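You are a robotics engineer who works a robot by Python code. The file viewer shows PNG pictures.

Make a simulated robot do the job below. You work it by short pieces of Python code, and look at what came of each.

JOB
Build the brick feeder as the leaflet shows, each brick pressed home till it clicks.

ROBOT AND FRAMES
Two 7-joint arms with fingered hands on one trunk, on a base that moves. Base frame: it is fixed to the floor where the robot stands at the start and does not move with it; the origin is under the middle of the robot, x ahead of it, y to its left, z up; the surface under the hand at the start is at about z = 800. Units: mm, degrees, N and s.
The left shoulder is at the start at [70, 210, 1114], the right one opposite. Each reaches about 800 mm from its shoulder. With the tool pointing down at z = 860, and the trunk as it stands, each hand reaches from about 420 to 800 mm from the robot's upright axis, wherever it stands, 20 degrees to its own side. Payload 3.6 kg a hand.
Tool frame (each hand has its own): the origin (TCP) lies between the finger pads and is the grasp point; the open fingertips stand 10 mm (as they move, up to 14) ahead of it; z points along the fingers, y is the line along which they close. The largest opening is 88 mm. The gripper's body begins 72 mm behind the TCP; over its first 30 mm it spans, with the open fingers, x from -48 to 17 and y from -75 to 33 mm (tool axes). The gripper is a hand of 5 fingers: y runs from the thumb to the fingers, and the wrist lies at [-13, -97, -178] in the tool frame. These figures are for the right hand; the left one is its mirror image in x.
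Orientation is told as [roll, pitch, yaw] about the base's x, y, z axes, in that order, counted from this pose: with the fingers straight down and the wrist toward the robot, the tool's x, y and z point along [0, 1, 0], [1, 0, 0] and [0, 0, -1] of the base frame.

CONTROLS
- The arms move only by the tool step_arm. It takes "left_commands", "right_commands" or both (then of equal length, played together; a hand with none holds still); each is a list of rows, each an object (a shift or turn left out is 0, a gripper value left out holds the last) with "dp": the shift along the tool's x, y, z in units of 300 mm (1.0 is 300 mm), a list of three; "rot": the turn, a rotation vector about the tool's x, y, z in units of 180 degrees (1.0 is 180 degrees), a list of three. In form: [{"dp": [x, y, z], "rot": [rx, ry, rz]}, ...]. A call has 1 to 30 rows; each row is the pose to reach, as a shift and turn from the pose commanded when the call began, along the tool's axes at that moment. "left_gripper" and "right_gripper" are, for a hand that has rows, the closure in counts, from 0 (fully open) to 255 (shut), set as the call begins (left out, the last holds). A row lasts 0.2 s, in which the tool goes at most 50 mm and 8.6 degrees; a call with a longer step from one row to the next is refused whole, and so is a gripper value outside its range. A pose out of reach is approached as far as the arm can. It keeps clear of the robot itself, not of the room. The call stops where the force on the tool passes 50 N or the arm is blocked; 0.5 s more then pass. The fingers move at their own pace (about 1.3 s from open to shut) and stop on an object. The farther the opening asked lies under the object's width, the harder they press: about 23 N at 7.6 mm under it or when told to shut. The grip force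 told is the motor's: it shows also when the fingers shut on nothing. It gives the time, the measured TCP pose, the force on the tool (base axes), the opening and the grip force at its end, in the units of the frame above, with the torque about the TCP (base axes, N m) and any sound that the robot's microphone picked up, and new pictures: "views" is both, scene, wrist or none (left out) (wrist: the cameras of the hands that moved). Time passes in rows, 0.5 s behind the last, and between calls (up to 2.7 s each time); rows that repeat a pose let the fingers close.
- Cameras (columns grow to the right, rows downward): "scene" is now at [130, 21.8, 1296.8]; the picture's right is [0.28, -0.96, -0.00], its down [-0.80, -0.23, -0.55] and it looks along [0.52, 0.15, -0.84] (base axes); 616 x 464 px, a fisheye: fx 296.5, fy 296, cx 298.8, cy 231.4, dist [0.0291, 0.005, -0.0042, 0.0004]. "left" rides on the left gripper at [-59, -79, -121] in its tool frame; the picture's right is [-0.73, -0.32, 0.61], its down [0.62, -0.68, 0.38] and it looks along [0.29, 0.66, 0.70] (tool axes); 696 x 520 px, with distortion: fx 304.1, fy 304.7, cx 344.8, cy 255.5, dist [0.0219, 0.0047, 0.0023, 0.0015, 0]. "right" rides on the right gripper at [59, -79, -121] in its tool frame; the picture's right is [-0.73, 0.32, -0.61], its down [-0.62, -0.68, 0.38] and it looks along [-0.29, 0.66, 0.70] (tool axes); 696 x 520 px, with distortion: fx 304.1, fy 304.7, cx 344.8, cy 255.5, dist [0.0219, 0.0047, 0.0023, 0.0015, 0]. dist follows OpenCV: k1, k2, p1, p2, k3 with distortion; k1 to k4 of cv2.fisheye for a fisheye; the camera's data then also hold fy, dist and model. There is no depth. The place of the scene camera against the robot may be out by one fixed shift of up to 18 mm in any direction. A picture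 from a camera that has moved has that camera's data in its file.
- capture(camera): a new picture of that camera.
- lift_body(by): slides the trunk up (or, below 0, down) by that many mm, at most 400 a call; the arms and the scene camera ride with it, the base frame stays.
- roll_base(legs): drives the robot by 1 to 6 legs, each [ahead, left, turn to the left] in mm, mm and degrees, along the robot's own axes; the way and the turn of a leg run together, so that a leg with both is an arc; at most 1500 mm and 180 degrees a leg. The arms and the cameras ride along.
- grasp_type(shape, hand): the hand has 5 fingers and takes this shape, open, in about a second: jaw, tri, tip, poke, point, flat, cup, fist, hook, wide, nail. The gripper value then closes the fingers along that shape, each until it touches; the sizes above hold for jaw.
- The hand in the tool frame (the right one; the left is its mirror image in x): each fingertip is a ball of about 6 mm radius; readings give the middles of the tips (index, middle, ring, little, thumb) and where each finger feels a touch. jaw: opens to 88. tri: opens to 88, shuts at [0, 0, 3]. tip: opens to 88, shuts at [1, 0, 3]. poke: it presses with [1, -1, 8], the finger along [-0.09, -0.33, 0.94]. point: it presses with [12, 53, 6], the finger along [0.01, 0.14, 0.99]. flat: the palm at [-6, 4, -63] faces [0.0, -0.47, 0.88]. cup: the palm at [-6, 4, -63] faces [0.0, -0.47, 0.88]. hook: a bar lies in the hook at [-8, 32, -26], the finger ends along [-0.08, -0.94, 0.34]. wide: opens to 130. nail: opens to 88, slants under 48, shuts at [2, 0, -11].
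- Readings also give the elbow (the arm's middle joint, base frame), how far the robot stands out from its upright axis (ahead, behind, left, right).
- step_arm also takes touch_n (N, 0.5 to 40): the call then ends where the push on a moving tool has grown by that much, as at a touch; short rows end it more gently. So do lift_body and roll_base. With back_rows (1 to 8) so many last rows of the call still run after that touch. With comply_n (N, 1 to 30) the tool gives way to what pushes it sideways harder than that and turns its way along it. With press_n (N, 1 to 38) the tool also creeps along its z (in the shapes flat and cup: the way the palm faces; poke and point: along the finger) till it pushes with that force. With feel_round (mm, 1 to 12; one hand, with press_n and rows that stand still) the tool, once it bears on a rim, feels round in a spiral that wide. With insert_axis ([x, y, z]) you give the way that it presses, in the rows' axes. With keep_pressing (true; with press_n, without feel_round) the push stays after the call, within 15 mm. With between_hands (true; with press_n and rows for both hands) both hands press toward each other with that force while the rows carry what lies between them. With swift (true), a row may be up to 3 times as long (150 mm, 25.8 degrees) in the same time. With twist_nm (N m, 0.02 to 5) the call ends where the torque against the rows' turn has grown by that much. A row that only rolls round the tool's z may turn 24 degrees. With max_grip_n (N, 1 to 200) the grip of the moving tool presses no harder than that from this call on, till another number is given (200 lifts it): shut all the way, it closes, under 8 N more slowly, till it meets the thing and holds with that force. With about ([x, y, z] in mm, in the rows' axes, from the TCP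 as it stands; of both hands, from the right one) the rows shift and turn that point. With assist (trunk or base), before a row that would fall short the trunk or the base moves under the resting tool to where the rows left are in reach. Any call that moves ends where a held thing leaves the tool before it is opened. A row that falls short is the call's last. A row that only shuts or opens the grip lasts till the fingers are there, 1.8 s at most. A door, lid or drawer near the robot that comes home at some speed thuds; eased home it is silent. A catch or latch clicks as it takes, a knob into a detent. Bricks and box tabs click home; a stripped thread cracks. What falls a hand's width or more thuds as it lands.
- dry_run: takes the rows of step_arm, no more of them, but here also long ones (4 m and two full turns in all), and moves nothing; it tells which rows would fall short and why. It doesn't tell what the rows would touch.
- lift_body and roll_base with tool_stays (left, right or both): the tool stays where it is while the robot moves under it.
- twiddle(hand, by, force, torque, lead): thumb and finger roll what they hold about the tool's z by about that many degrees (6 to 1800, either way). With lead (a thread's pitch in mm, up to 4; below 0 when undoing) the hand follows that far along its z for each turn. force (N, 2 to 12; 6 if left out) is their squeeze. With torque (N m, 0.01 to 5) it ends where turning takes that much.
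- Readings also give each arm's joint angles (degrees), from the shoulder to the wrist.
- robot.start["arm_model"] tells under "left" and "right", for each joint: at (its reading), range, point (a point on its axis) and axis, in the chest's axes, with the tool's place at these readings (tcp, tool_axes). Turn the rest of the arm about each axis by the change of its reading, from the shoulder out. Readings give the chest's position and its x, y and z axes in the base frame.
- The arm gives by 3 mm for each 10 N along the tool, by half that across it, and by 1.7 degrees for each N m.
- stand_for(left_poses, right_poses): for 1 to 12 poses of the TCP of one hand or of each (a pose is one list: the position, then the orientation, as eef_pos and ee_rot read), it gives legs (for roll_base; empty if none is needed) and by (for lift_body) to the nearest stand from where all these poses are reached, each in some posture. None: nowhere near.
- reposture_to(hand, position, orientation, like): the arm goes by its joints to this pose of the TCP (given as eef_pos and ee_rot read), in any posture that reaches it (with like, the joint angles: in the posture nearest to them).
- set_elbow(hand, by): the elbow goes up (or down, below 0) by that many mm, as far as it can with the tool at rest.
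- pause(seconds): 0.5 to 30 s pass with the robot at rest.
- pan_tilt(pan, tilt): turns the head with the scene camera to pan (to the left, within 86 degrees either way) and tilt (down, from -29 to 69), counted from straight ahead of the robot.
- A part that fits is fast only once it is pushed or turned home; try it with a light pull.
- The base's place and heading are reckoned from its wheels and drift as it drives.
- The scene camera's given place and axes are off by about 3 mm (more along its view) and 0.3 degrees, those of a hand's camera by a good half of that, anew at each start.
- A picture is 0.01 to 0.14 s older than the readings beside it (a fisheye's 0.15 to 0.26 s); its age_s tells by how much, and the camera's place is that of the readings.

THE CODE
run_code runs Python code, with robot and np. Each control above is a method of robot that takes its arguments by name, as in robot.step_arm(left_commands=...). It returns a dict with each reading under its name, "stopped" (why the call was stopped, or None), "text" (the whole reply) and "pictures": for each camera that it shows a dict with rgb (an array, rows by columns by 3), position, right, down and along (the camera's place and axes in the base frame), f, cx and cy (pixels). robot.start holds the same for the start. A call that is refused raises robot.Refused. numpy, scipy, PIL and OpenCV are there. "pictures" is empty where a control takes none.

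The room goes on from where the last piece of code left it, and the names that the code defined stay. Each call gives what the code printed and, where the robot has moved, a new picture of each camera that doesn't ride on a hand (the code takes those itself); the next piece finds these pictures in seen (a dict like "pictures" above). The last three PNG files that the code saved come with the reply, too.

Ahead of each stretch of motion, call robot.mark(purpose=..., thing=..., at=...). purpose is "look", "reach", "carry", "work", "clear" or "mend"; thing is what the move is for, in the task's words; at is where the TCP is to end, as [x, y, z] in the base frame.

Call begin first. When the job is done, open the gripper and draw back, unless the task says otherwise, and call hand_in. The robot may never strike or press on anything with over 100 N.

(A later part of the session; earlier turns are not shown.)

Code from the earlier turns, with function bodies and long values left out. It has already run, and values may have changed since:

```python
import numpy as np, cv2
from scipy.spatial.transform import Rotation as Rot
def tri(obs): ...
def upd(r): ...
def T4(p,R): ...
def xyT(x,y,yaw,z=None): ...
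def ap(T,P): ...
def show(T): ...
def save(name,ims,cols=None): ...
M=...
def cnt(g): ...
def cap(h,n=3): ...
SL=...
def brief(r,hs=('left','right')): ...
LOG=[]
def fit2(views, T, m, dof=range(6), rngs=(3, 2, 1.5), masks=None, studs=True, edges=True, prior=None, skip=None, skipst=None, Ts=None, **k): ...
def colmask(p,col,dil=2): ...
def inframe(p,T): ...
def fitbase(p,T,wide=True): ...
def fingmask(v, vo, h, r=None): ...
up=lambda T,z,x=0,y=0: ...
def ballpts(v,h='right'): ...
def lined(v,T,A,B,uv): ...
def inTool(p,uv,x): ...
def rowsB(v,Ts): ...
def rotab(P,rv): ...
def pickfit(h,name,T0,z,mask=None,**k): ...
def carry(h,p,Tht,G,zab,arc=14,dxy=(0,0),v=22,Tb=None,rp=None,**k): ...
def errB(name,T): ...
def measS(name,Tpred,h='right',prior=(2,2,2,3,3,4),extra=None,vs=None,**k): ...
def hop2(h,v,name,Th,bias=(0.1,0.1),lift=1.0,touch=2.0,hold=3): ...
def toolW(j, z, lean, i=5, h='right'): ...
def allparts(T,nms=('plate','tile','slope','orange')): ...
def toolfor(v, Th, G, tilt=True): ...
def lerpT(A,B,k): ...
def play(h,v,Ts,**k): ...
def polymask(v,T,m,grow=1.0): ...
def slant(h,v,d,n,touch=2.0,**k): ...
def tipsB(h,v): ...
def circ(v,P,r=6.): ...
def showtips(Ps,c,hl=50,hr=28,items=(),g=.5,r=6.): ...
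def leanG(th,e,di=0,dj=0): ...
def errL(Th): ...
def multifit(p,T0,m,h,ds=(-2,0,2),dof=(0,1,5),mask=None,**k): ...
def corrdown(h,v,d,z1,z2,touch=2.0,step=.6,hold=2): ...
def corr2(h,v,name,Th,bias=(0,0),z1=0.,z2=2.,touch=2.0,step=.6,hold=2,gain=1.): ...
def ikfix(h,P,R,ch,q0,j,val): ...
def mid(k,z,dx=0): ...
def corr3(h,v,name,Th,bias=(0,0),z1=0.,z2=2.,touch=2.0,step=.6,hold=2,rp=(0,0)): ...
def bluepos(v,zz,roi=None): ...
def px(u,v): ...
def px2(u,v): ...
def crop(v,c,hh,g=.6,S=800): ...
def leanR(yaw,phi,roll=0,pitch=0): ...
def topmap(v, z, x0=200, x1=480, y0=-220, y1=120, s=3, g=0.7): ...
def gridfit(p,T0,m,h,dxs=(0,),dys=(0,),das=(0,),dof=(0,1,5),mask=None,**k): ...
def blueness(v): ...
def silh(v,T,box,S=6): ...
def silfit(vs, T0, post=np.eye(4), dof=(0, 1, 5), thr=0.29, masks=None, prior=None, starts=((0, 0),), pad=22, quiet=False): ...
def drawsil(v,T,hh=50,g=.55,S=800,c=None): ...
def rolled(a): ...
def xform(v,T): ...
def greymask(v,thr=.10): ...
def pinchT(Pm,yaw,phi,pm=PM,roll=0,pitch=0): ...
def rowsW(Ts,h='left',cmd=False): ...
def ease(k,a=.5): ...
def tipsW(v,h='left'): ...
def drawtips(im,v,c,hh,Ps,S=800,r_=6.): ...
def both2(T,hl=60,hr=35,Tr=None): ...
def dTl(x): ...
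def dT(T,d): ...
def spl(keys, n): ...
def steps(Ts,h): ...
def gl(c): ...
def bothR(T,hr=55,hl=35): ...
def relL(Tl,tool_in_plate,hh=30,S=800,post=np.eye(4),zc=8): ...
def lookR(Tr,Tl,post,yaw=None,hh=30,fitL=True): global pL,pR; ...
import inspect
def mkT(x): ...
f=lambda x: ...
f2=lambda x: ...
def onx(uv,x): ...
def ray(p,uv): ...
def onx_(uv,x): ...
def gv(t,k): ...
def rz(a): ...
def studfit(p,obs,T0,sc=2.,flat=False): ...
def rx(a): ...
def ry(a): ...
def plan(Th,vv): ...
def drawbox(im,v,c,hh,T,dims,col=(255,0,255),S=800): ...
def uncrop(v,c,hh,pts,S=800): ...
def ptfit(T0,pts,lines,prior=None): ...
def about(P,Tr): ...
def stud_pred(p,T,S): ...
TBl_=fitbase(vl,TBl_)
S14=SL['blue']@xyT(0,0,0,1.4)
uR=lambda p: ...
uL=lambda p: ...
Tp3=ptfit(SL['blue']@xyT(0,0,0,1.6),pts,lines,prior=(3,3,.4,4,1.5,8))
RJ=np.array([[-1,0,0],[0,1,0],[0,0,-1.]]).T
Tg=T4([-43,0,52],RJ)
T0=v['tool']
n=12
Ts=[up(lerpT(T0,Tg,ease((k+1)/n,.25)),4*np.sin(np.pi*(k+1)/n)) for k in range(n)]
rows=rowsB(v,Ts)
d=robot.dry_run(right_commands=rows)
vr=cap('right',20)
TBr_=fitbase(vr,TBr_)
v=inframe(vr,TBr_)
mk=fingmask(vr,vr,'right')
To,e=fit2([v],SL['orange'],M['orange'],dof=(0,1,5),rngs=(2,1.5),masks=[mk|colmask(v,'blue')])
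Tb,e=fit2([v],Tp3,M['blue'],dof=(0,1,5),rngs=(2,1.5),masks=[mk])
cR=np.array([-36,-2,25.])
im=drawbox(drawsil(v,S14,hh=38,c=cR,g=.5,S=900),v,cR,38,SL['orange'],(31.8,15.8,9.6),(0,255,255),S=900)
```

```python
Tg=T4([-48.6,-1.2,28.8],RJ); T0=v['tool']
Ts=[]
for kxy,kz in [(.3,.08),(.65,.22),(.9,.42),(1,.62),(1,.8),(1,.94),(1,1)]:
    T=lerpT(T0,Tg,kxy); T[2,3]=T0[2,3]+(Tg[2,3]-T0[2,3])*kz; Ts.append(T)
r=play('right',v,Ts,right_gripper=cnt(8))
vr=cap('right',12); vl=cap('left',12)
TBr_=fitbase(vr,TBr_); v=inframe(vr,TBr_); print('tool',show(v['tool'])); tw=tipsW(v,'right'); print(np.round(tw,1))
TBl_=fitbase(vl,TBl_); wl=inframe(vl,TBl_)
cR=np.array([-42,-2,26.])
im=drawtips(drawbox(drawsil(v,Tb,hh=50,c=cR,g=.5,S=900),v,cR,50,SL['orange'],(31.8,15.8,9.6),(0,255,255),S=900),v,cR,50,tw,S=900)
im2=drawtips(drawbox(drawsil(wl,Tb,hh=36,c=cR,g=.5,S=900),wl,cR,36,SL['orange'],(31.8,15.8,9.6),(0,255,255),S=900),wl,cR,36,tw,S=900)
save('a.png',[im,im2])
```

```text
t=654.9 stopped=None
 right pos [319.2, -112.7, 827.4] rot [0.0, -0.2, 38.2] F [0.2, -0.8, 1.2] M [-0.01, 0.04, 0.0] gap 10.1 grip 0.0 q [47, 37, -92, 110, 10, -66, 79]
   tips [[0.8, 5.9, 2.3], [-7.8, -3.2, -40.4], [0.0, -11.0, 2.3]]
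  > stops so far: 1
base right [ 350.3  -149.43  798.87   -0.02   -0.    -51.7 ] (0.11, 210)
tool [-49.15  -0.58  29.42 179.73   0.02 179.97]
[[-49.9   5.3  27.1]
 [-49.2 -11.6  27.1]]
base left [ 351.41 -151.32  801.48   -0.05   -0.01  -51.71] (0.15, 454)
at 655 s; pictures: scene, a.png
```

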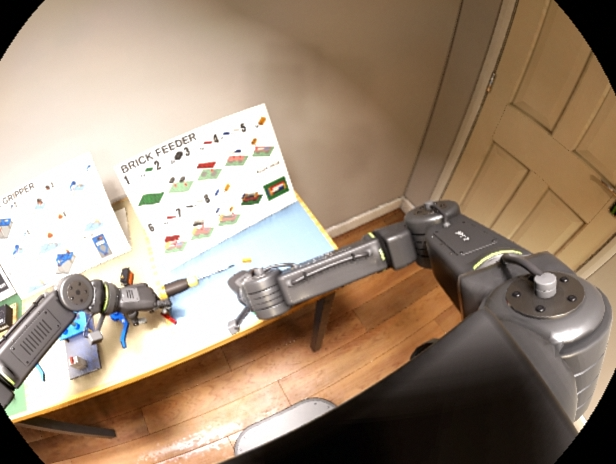

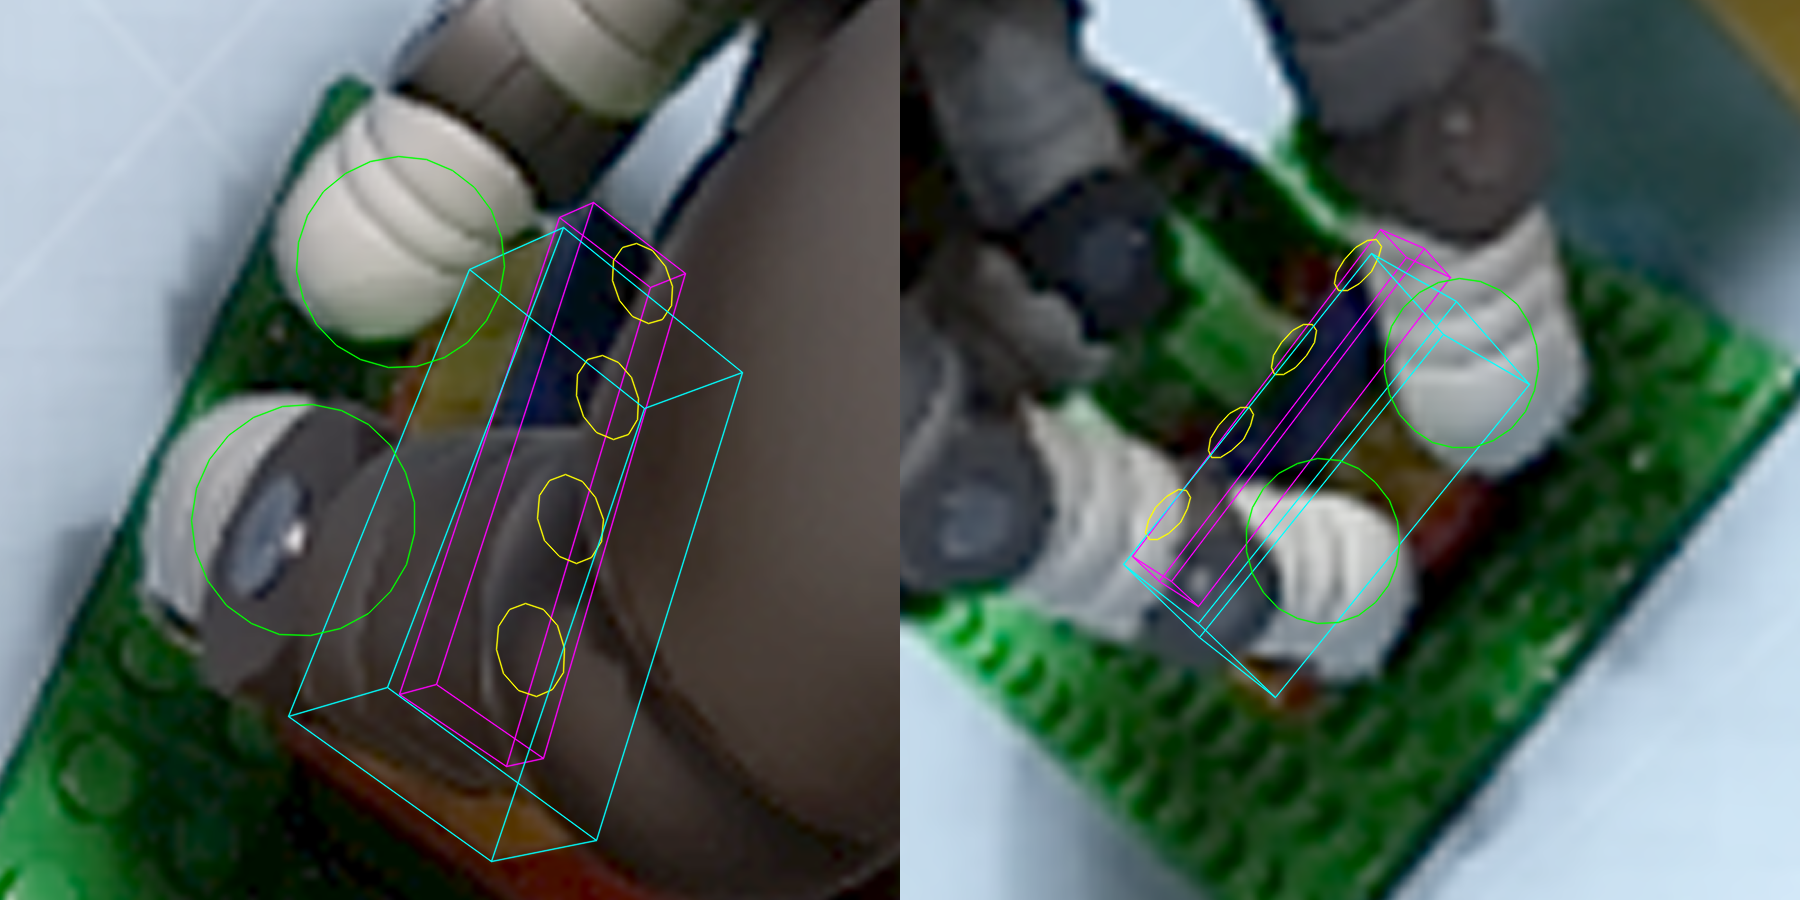

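```python
uR=lambda p:uncrop(v,cR,50,p,900); uL=lambda p:uncrop(wl,cR,36,p,900)
print(tri([(v,uR((385,235))),(wl,uL((435,580)))]), tri([(v,uR((262,520))),(wl,uL((578,392)))]))
save('a.png',[crop(v,cR,50,.7,900)[0],crop(wl,cR,36,.7,900)[0]])
```

```text
(array([-50.84,   7.08,  25.1 ]), [0.43007697987640203, 0.4300769798763943]) (array([-49.9 , -11.29,  24.49]), [0.3845097904158375, 0.384509790415853])
at 655 s; pictures: a.png
```

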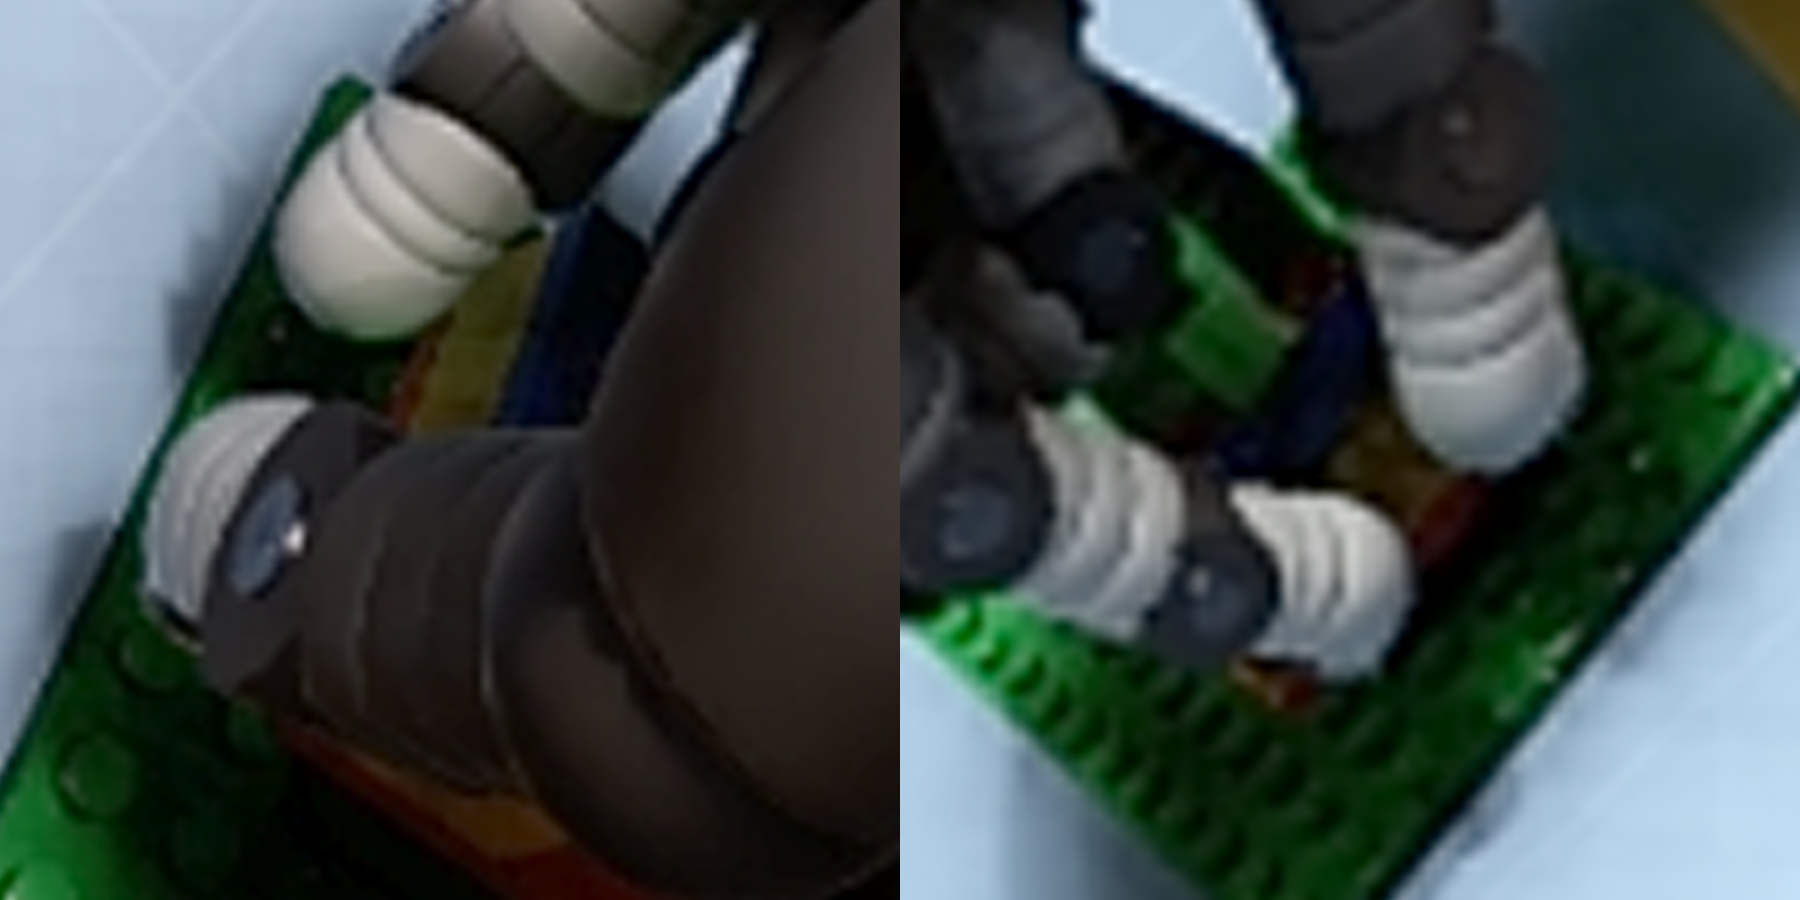

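```python
T0=v['tool']; pm_=np.array([-50.,-2.5,26]); 
robot.mark(purpose='work',thing='blue 1x4 plate',at=[float(x) for x in ap(TBr_,np.array([[-45,1.8,29.4]]))[0]])
Ts=[T4([4.2*k,2.3*k,0],np.eye(3))@about(pm_,xyT(0,0,-3.0*min(1,2*k),0))@T0 for k in (.3,.55,.72,.87,1)]
r=play('right',v,Ts)
vr=cap('right',12); vl=cap('left',12)
TBl_=fitbase(vl,TBl_); wl=inframe(vl,TBl_)
TBr_=fitbase(vr,TBr_); v=inframe(vr,TBr_); print('tool',show(v['tool'])); tw=tipsW(v,'right'); print(np.round(tw,1))
cR=np.array([-38,6,26.])
im=drawtips(drawbox(drawsil(v,S14,hh=30,c=cR,g=.45,S=900),v,cR,30,SL['orange'],(31.8,15.8,9.6),(0,255,255),S=900),v,cR,30,tw,S=900)
save('a.png',[im,crop(v,cR,30,.45,900)[0]])
```

```text
t=656.3 stopped=None
 right pos [326.0, -115.0, 828.7] rot [0.2, 0.0, 35.3] F [-0.3, -0.2, 1.5] M [0.0, -0.01, 0.0] gap 8.3 grip 0.0 q [47, 36, -91, 110, 10, -68, 80]
   tips [[1.3, 9.5, 2.0], [-8.2, -2.7, -38.7], [0.0, -11.0, 2.3]]
  > stops so far: 1
base left [ 351.18 -150.9   801.79   -0.08    0.02  -51.76] (0.14, 405)
base right [ 349.61 -149.61  798.27   -0.03    0.04  -51.78] (0.11, 252)
tool [ -45.12    1.77   29.66 -179.98   -0.02  177.14]
[[-45.9  11.3  27.7]
 [-45.7  -9.2  27.4]]
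at 656 s; pictures: scene, a.png
```

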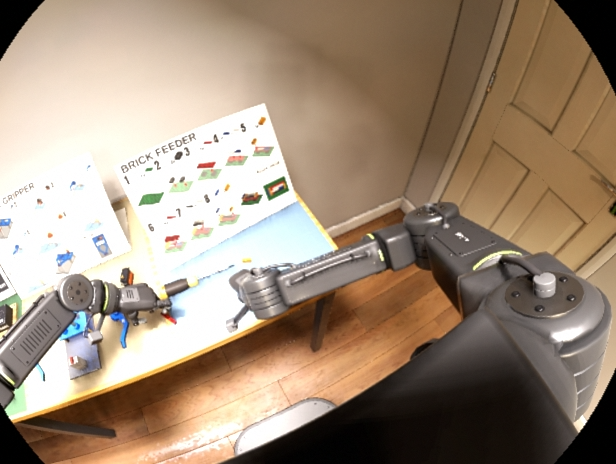

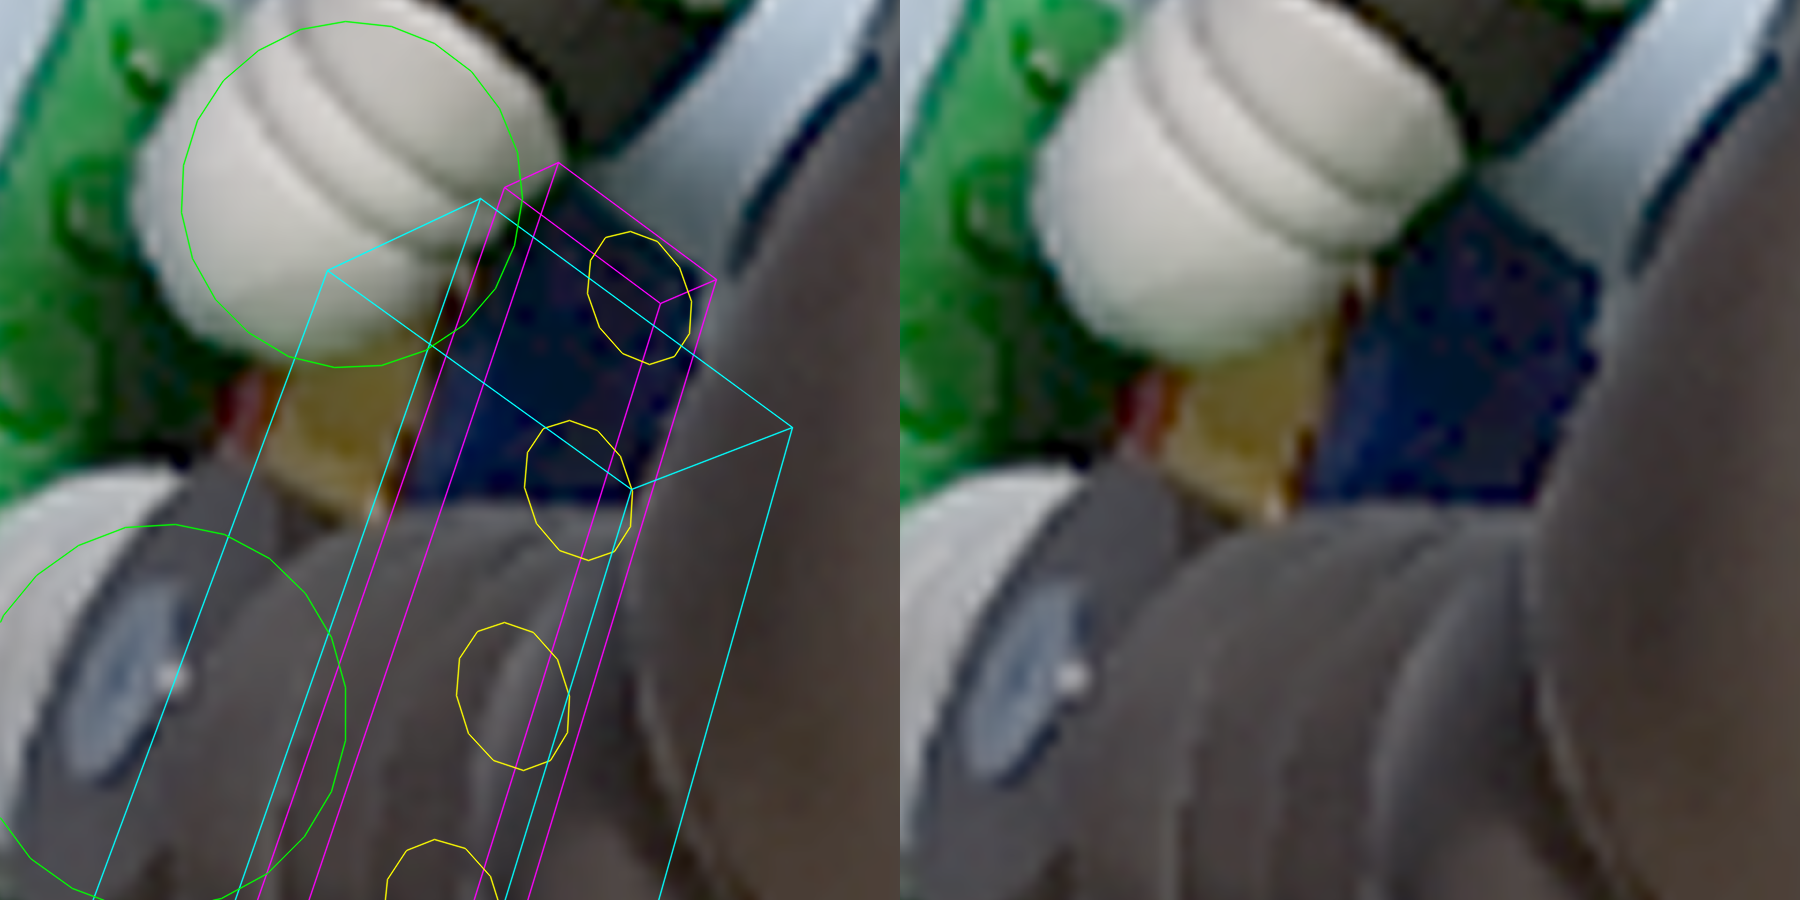

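```python
T0=v['tool']; Rk=rz(0.8)@T0[:3,:3]
robot.mark(purpose='reach',thing='blue 1x4 plate',at=[float(x) for x in ap(TBr_,np.array([[-35,0.7,45]]))[0]])
Ts=[T4(p,Rk) for p in ([-47.2,1.7,30],[-48,1.5,36],[-46.5,1.2,43],[-41,1,46.5],[-36.5,.7,46],[-35,.7,45])]
r=play('right',v,Ts)
vr=cap('right',14); vl=cap('left',14)
TBl_=fitbase(vl,TBl_); wl=inframe(vl,TBl_)
TBr_=fitbase(vr,TBr_); v=inframe(vr,TBr_); print('tool',show(v['tool'])); tw=tipsW(v,'right'); print(np.round(tw,1))
cR=np.array([-36,0,27.])
im=drawbox(drawsil(v,S14,hh=40,c=cR,g=.45,S=900),v,cR,40,SL['orange'],(31.8,15.8,9.6),(0,255,255),S=900)
save('a.png',[im,crop(v,cR,40,.45,900)[0]])
im=drawbox(drawsil(wl,S14,hh=30,c=cR,g=.45,S=900),wl,cR,30,SL['orange'],(31.8,15.8,9.6),(0,255,255),S=900)
save('b.png',[im,crop(wl,cR,30,.45,900)[0]])
```

```text
t=658.0 stopped=None
 right pos [328.4, -123.6, 843.6] rot [0.0, 0.1, 36.1] F [0.2, -0.1, -0.6] M [0.03, -0.01, 0.02] gap 8.3 grip 0.1 q [48, 39, -90, 113, 12, -68, 79]
   tips [[1.3, 9.5, 2.0], [-8.2, -2.7, -38.7], [0.0, -11.0, 2.3]]
  > stops so far: 1
base left [ 351.87 -151.6   801.23   -0.01   -0.08  -51.64] (0.13, 480)
base right [ 349.92 -149.28  799.32    0.02    0.    -51.73] (0.13, 293)
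tool [ -34.99    0.09   44.72 -179.91    0.14  177.94]
[[-35.9   9.6  42.7]
 [-35.4 -10.9  42.4]]
at 658 s; pictures: scene, a.png, b.png
```

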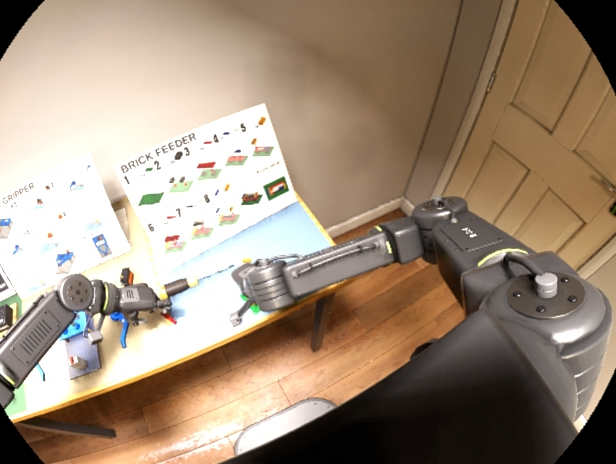

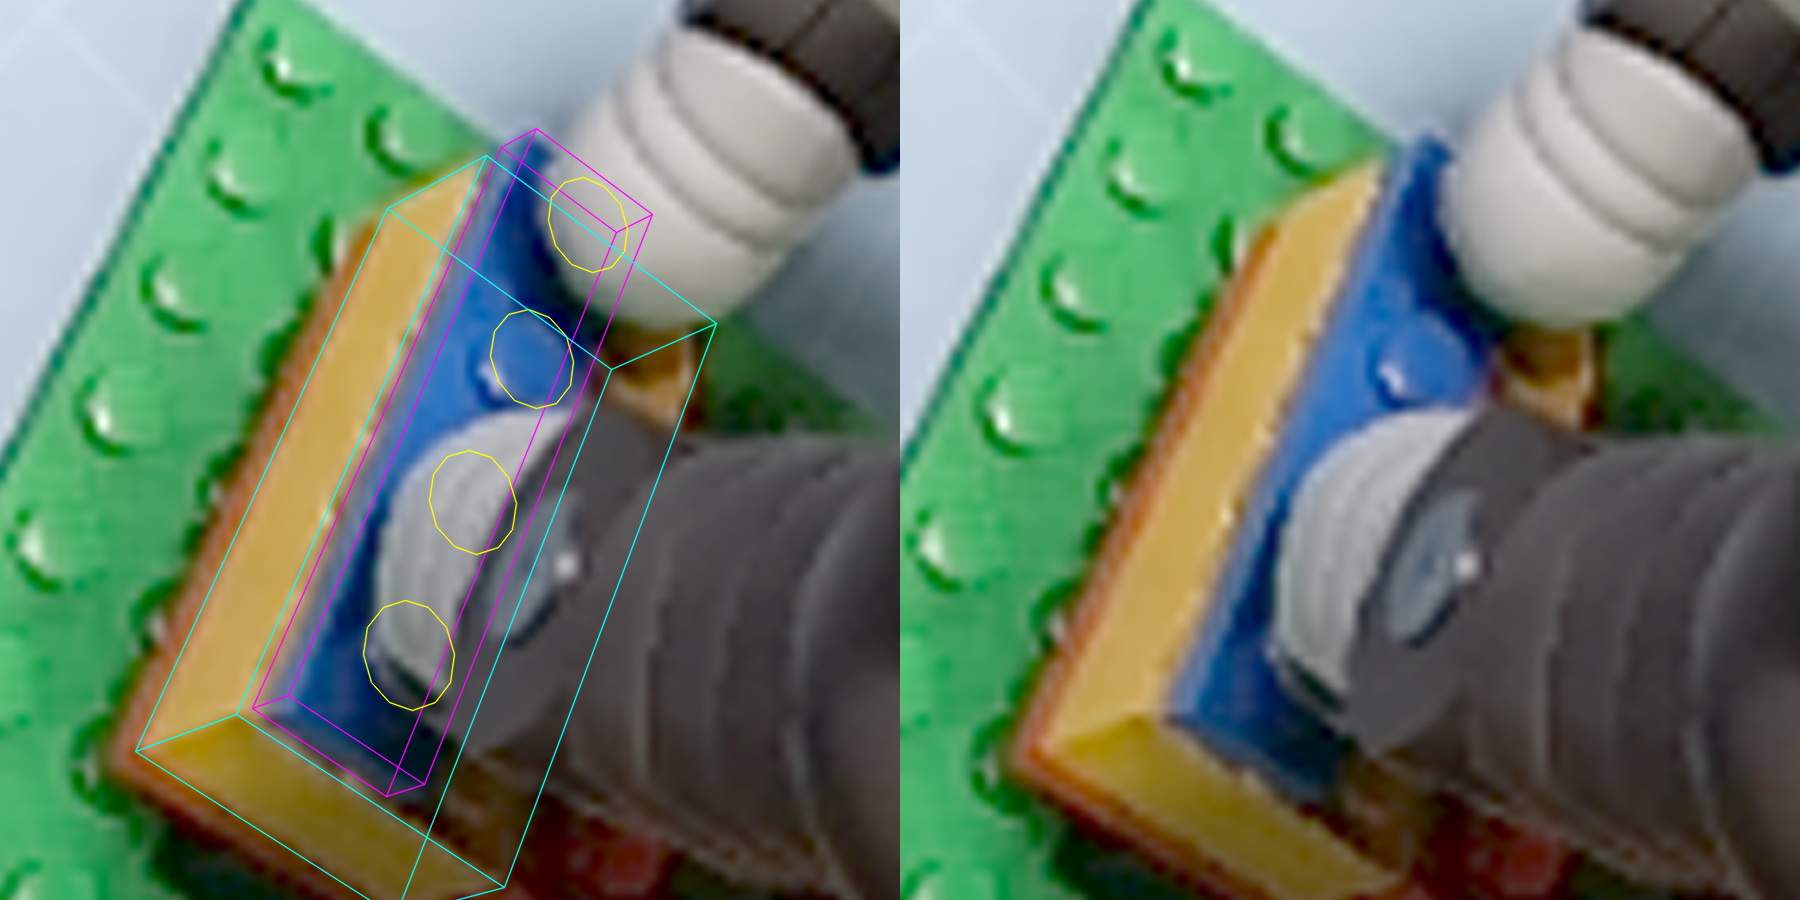

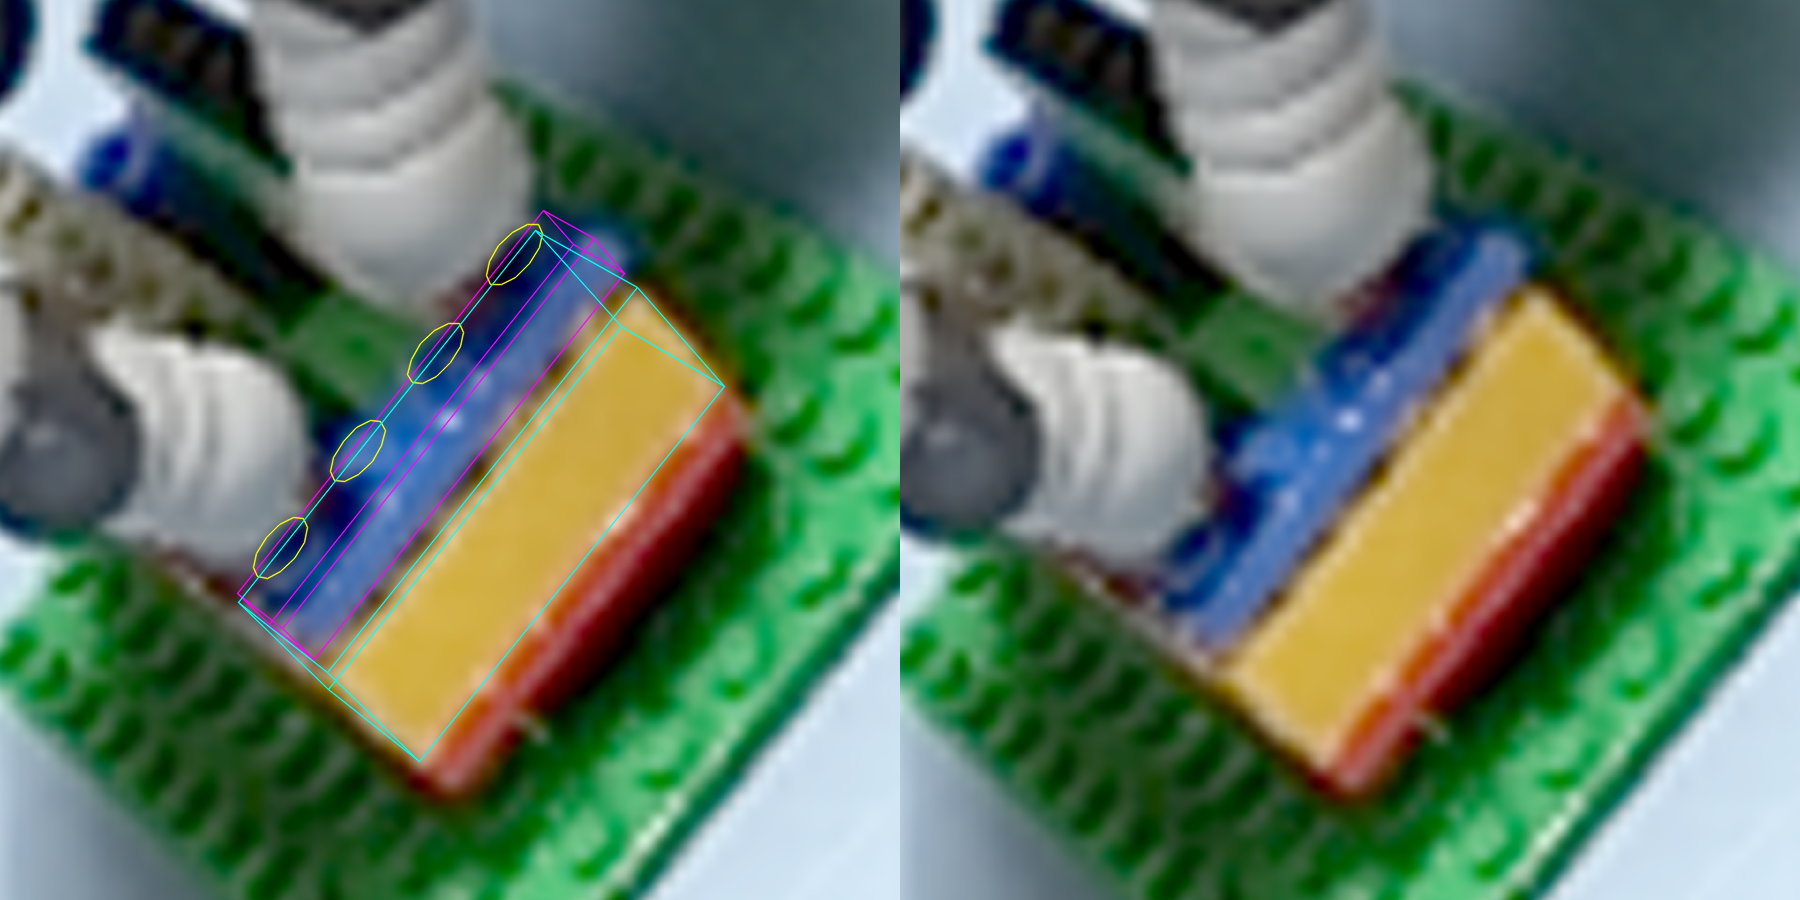

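```python
robot.mark(purpose='work',thing='blue 1x4 plate',at=[float(x) for x in ap(TBr_,np.array([[-35,2,40]]))[0]])
r=slant('right',v,(0,1.4,-6),8,touch=2.0)
def look2(hh=40,c=(-36,0,27.),T=None,n=12):
    global vr,vl,v,wl,TBl_,TBr_
    T=S14 if T is None else T; c=np.array(c,float)
    vr=cap('right',n); vl=cap('left',n)
    TBl_=fitbase(vl,TBl_); wl=inframe(vl,TBl_)
    TBr_=fitbase(vr,TBr_); v=inframe(vr,TBr_); print('tool',show(v['tool']),np.round(tipsW(v,'right'),1).tolist())
    im=drawbox(drawsil(v,T,hh=hh,c=c,g=.45,S=900),v,c,hh,SL['orange'],(31.8,15.8,9.6),(0,255,255),S=900)
    save('a.png',[im,crop(v,c,hh,.45,900)[0]])
    im=drawbox(drawsil(wl,T,hh=30,c=c,g=.45,S=900),wl,c,30,SL['orange'],(31.8,15.8,9.6),(0,255,255),S=900)
    save('b.png',[im,crop(wl,c,30,.45,900)[0]])
look2()
```

```text
t=659.3 stopped=stopped in row 4 (right hand): the force on the tool changed by as much as was asked; the commanded pose now lies on the row's line, as far along as the tool got
 right pos [329.9, -124.2, 843.0] rot [0.0, 0.1, 36.1] F [0.1, 0.2, 0.2] M [-0.01, 0.04, -0.01] gap 8.9 grip 0.0 q [48, 39, -90, 113, 12, -68, 79]
   tips [[1.3, 9.5, 2.0], [-8.2, -2.7, -38.7], [0.0, -11.0, 2.3]]
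  > stops so far: 1
base left [ 351.64 -151.42  801.4    -0.05   -0.08  -51.67] (0.13, 478)
base right [ 351.32 -148.92  799.2     0.08    0.07  -51.81] (0.11, 288)
tool [ -34.12   -0.21   43.94 -179.98    0.08  177.96] [[-35.1, 9.3, 41.9], [-34.5, -11.2, 41.6]]
at 659 s; pictures: scene, a.png, b.png
```

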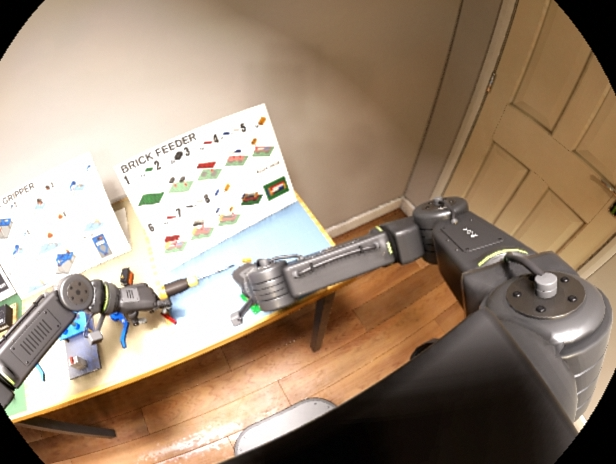

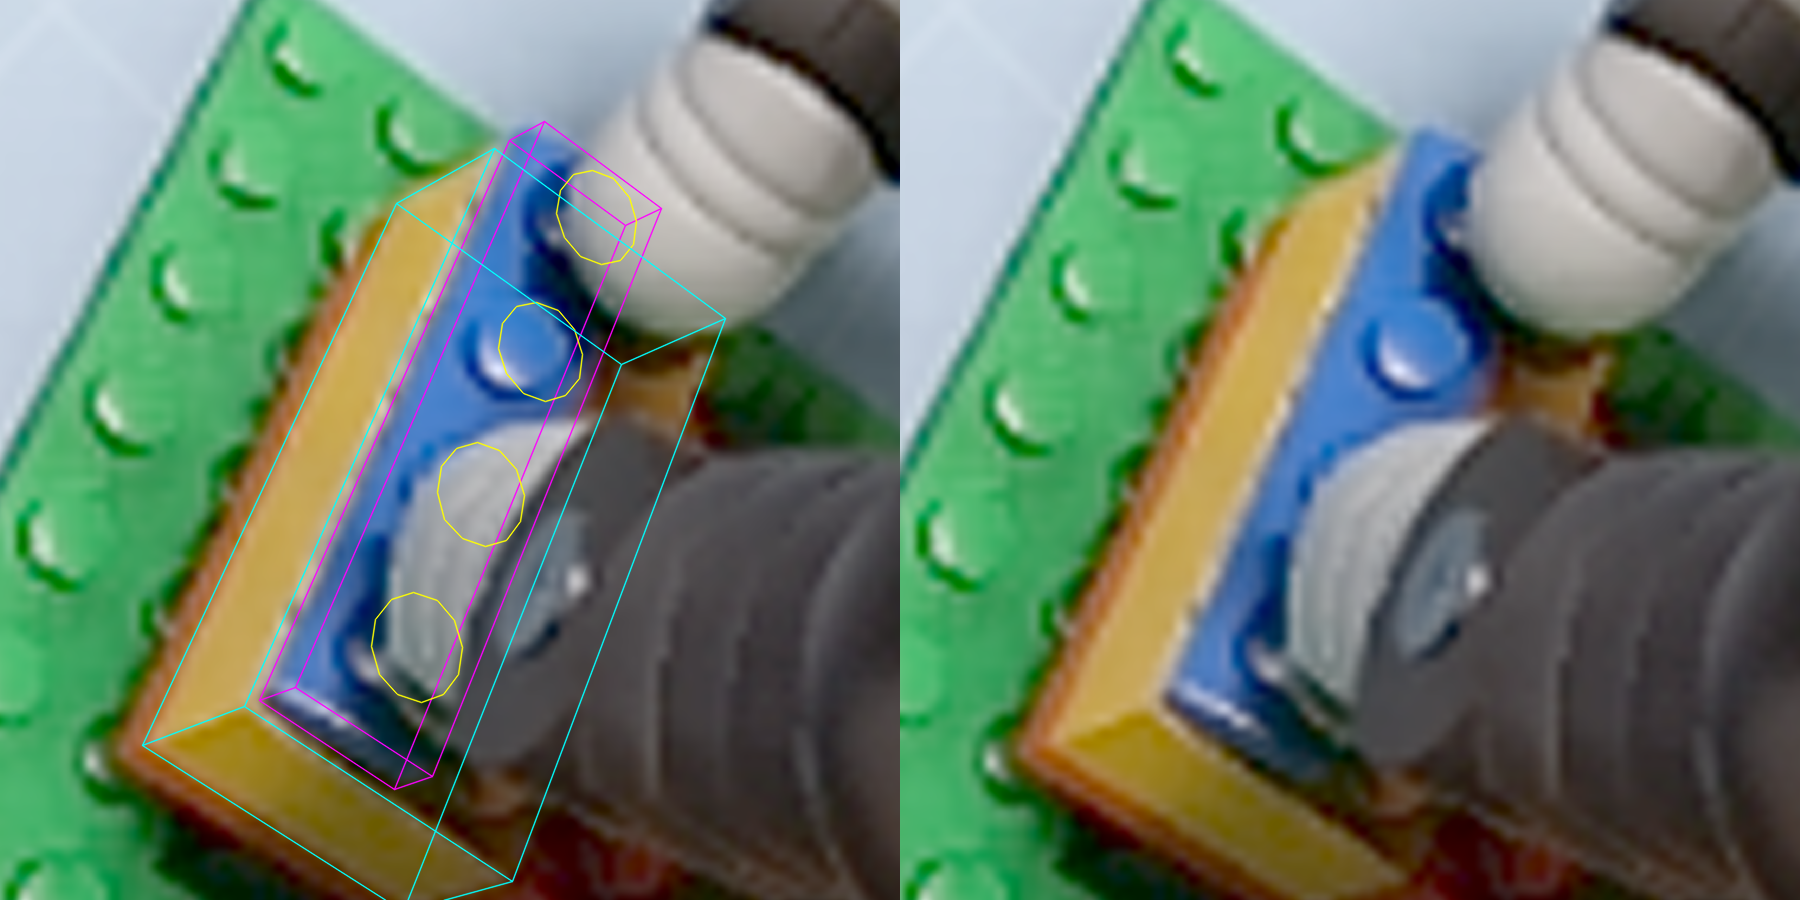

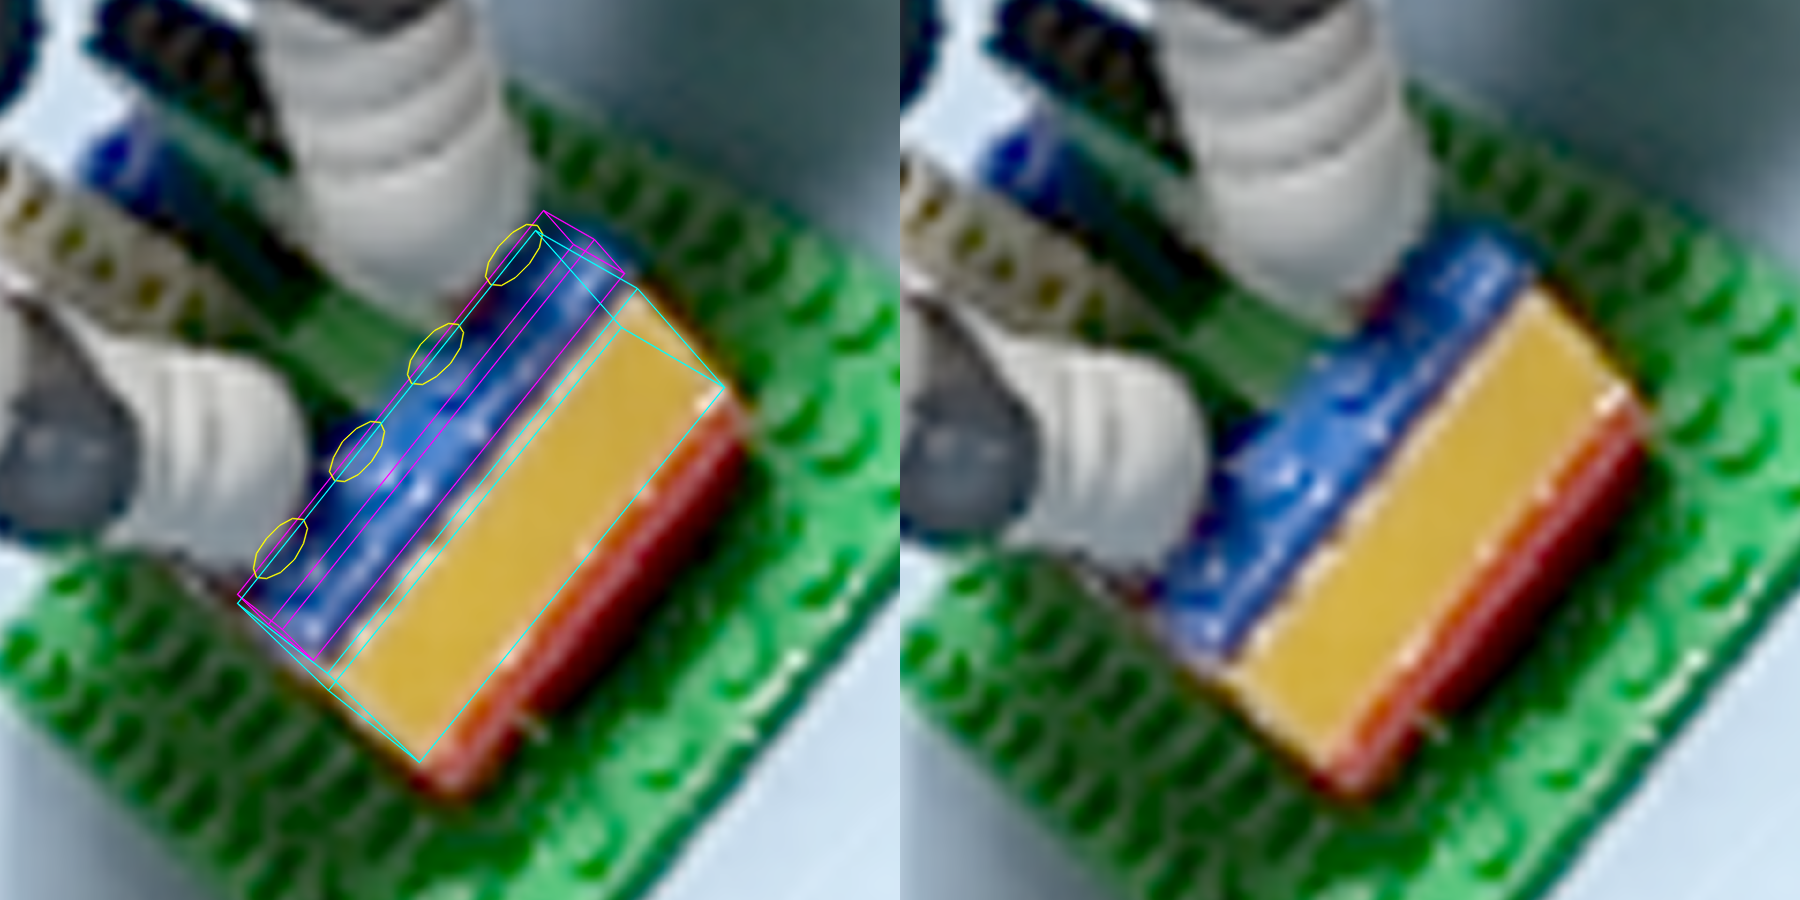

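```python
r=slant('right',v,(0.9,0.5,-6),8,touch=5.0)
look2()
```

```text
t=660.9 stopped=stopped in row 6 (right hand): the force on the tool changed by as much as was asked; the commanded pose now lies on the row's line, as far along as the tool got
 right pos [330.3, -122.9, 841.7] rot [0.0, 0.1, 36.1] F [-0.6, 0.7, 2.8] M [0.0, 0.01, 0.03] gap 9.1 grip 0.1 q [48, 39, -90, 112, 12, -67, 78]
   tips [[1.3, 9.5, 2.0], [-8.2, -2.7, -38.7], [-0.4, -9.2, 1.7]]
  > right_touch: [[0.0, 10.6, 10.2], -, -, -, [-0.8, -13.2, 10.0]]
  > stops so far: 1
base left [ 351.98 -151.89  801.18   -0.02   -0.1   -51.64] (0.13, 483)
base right [ 349.09 -149.28  797.99    0.03    0.04  -51.74] (0.12, 297)
tool [ -34.4     0.63   42.85 -179.88    0.03  177.98] [[-35.4, 10.2, 40.8], [-34.3, -8.6, 41.2]]
at 661 s; pictures: scene, a.png, b.png
```

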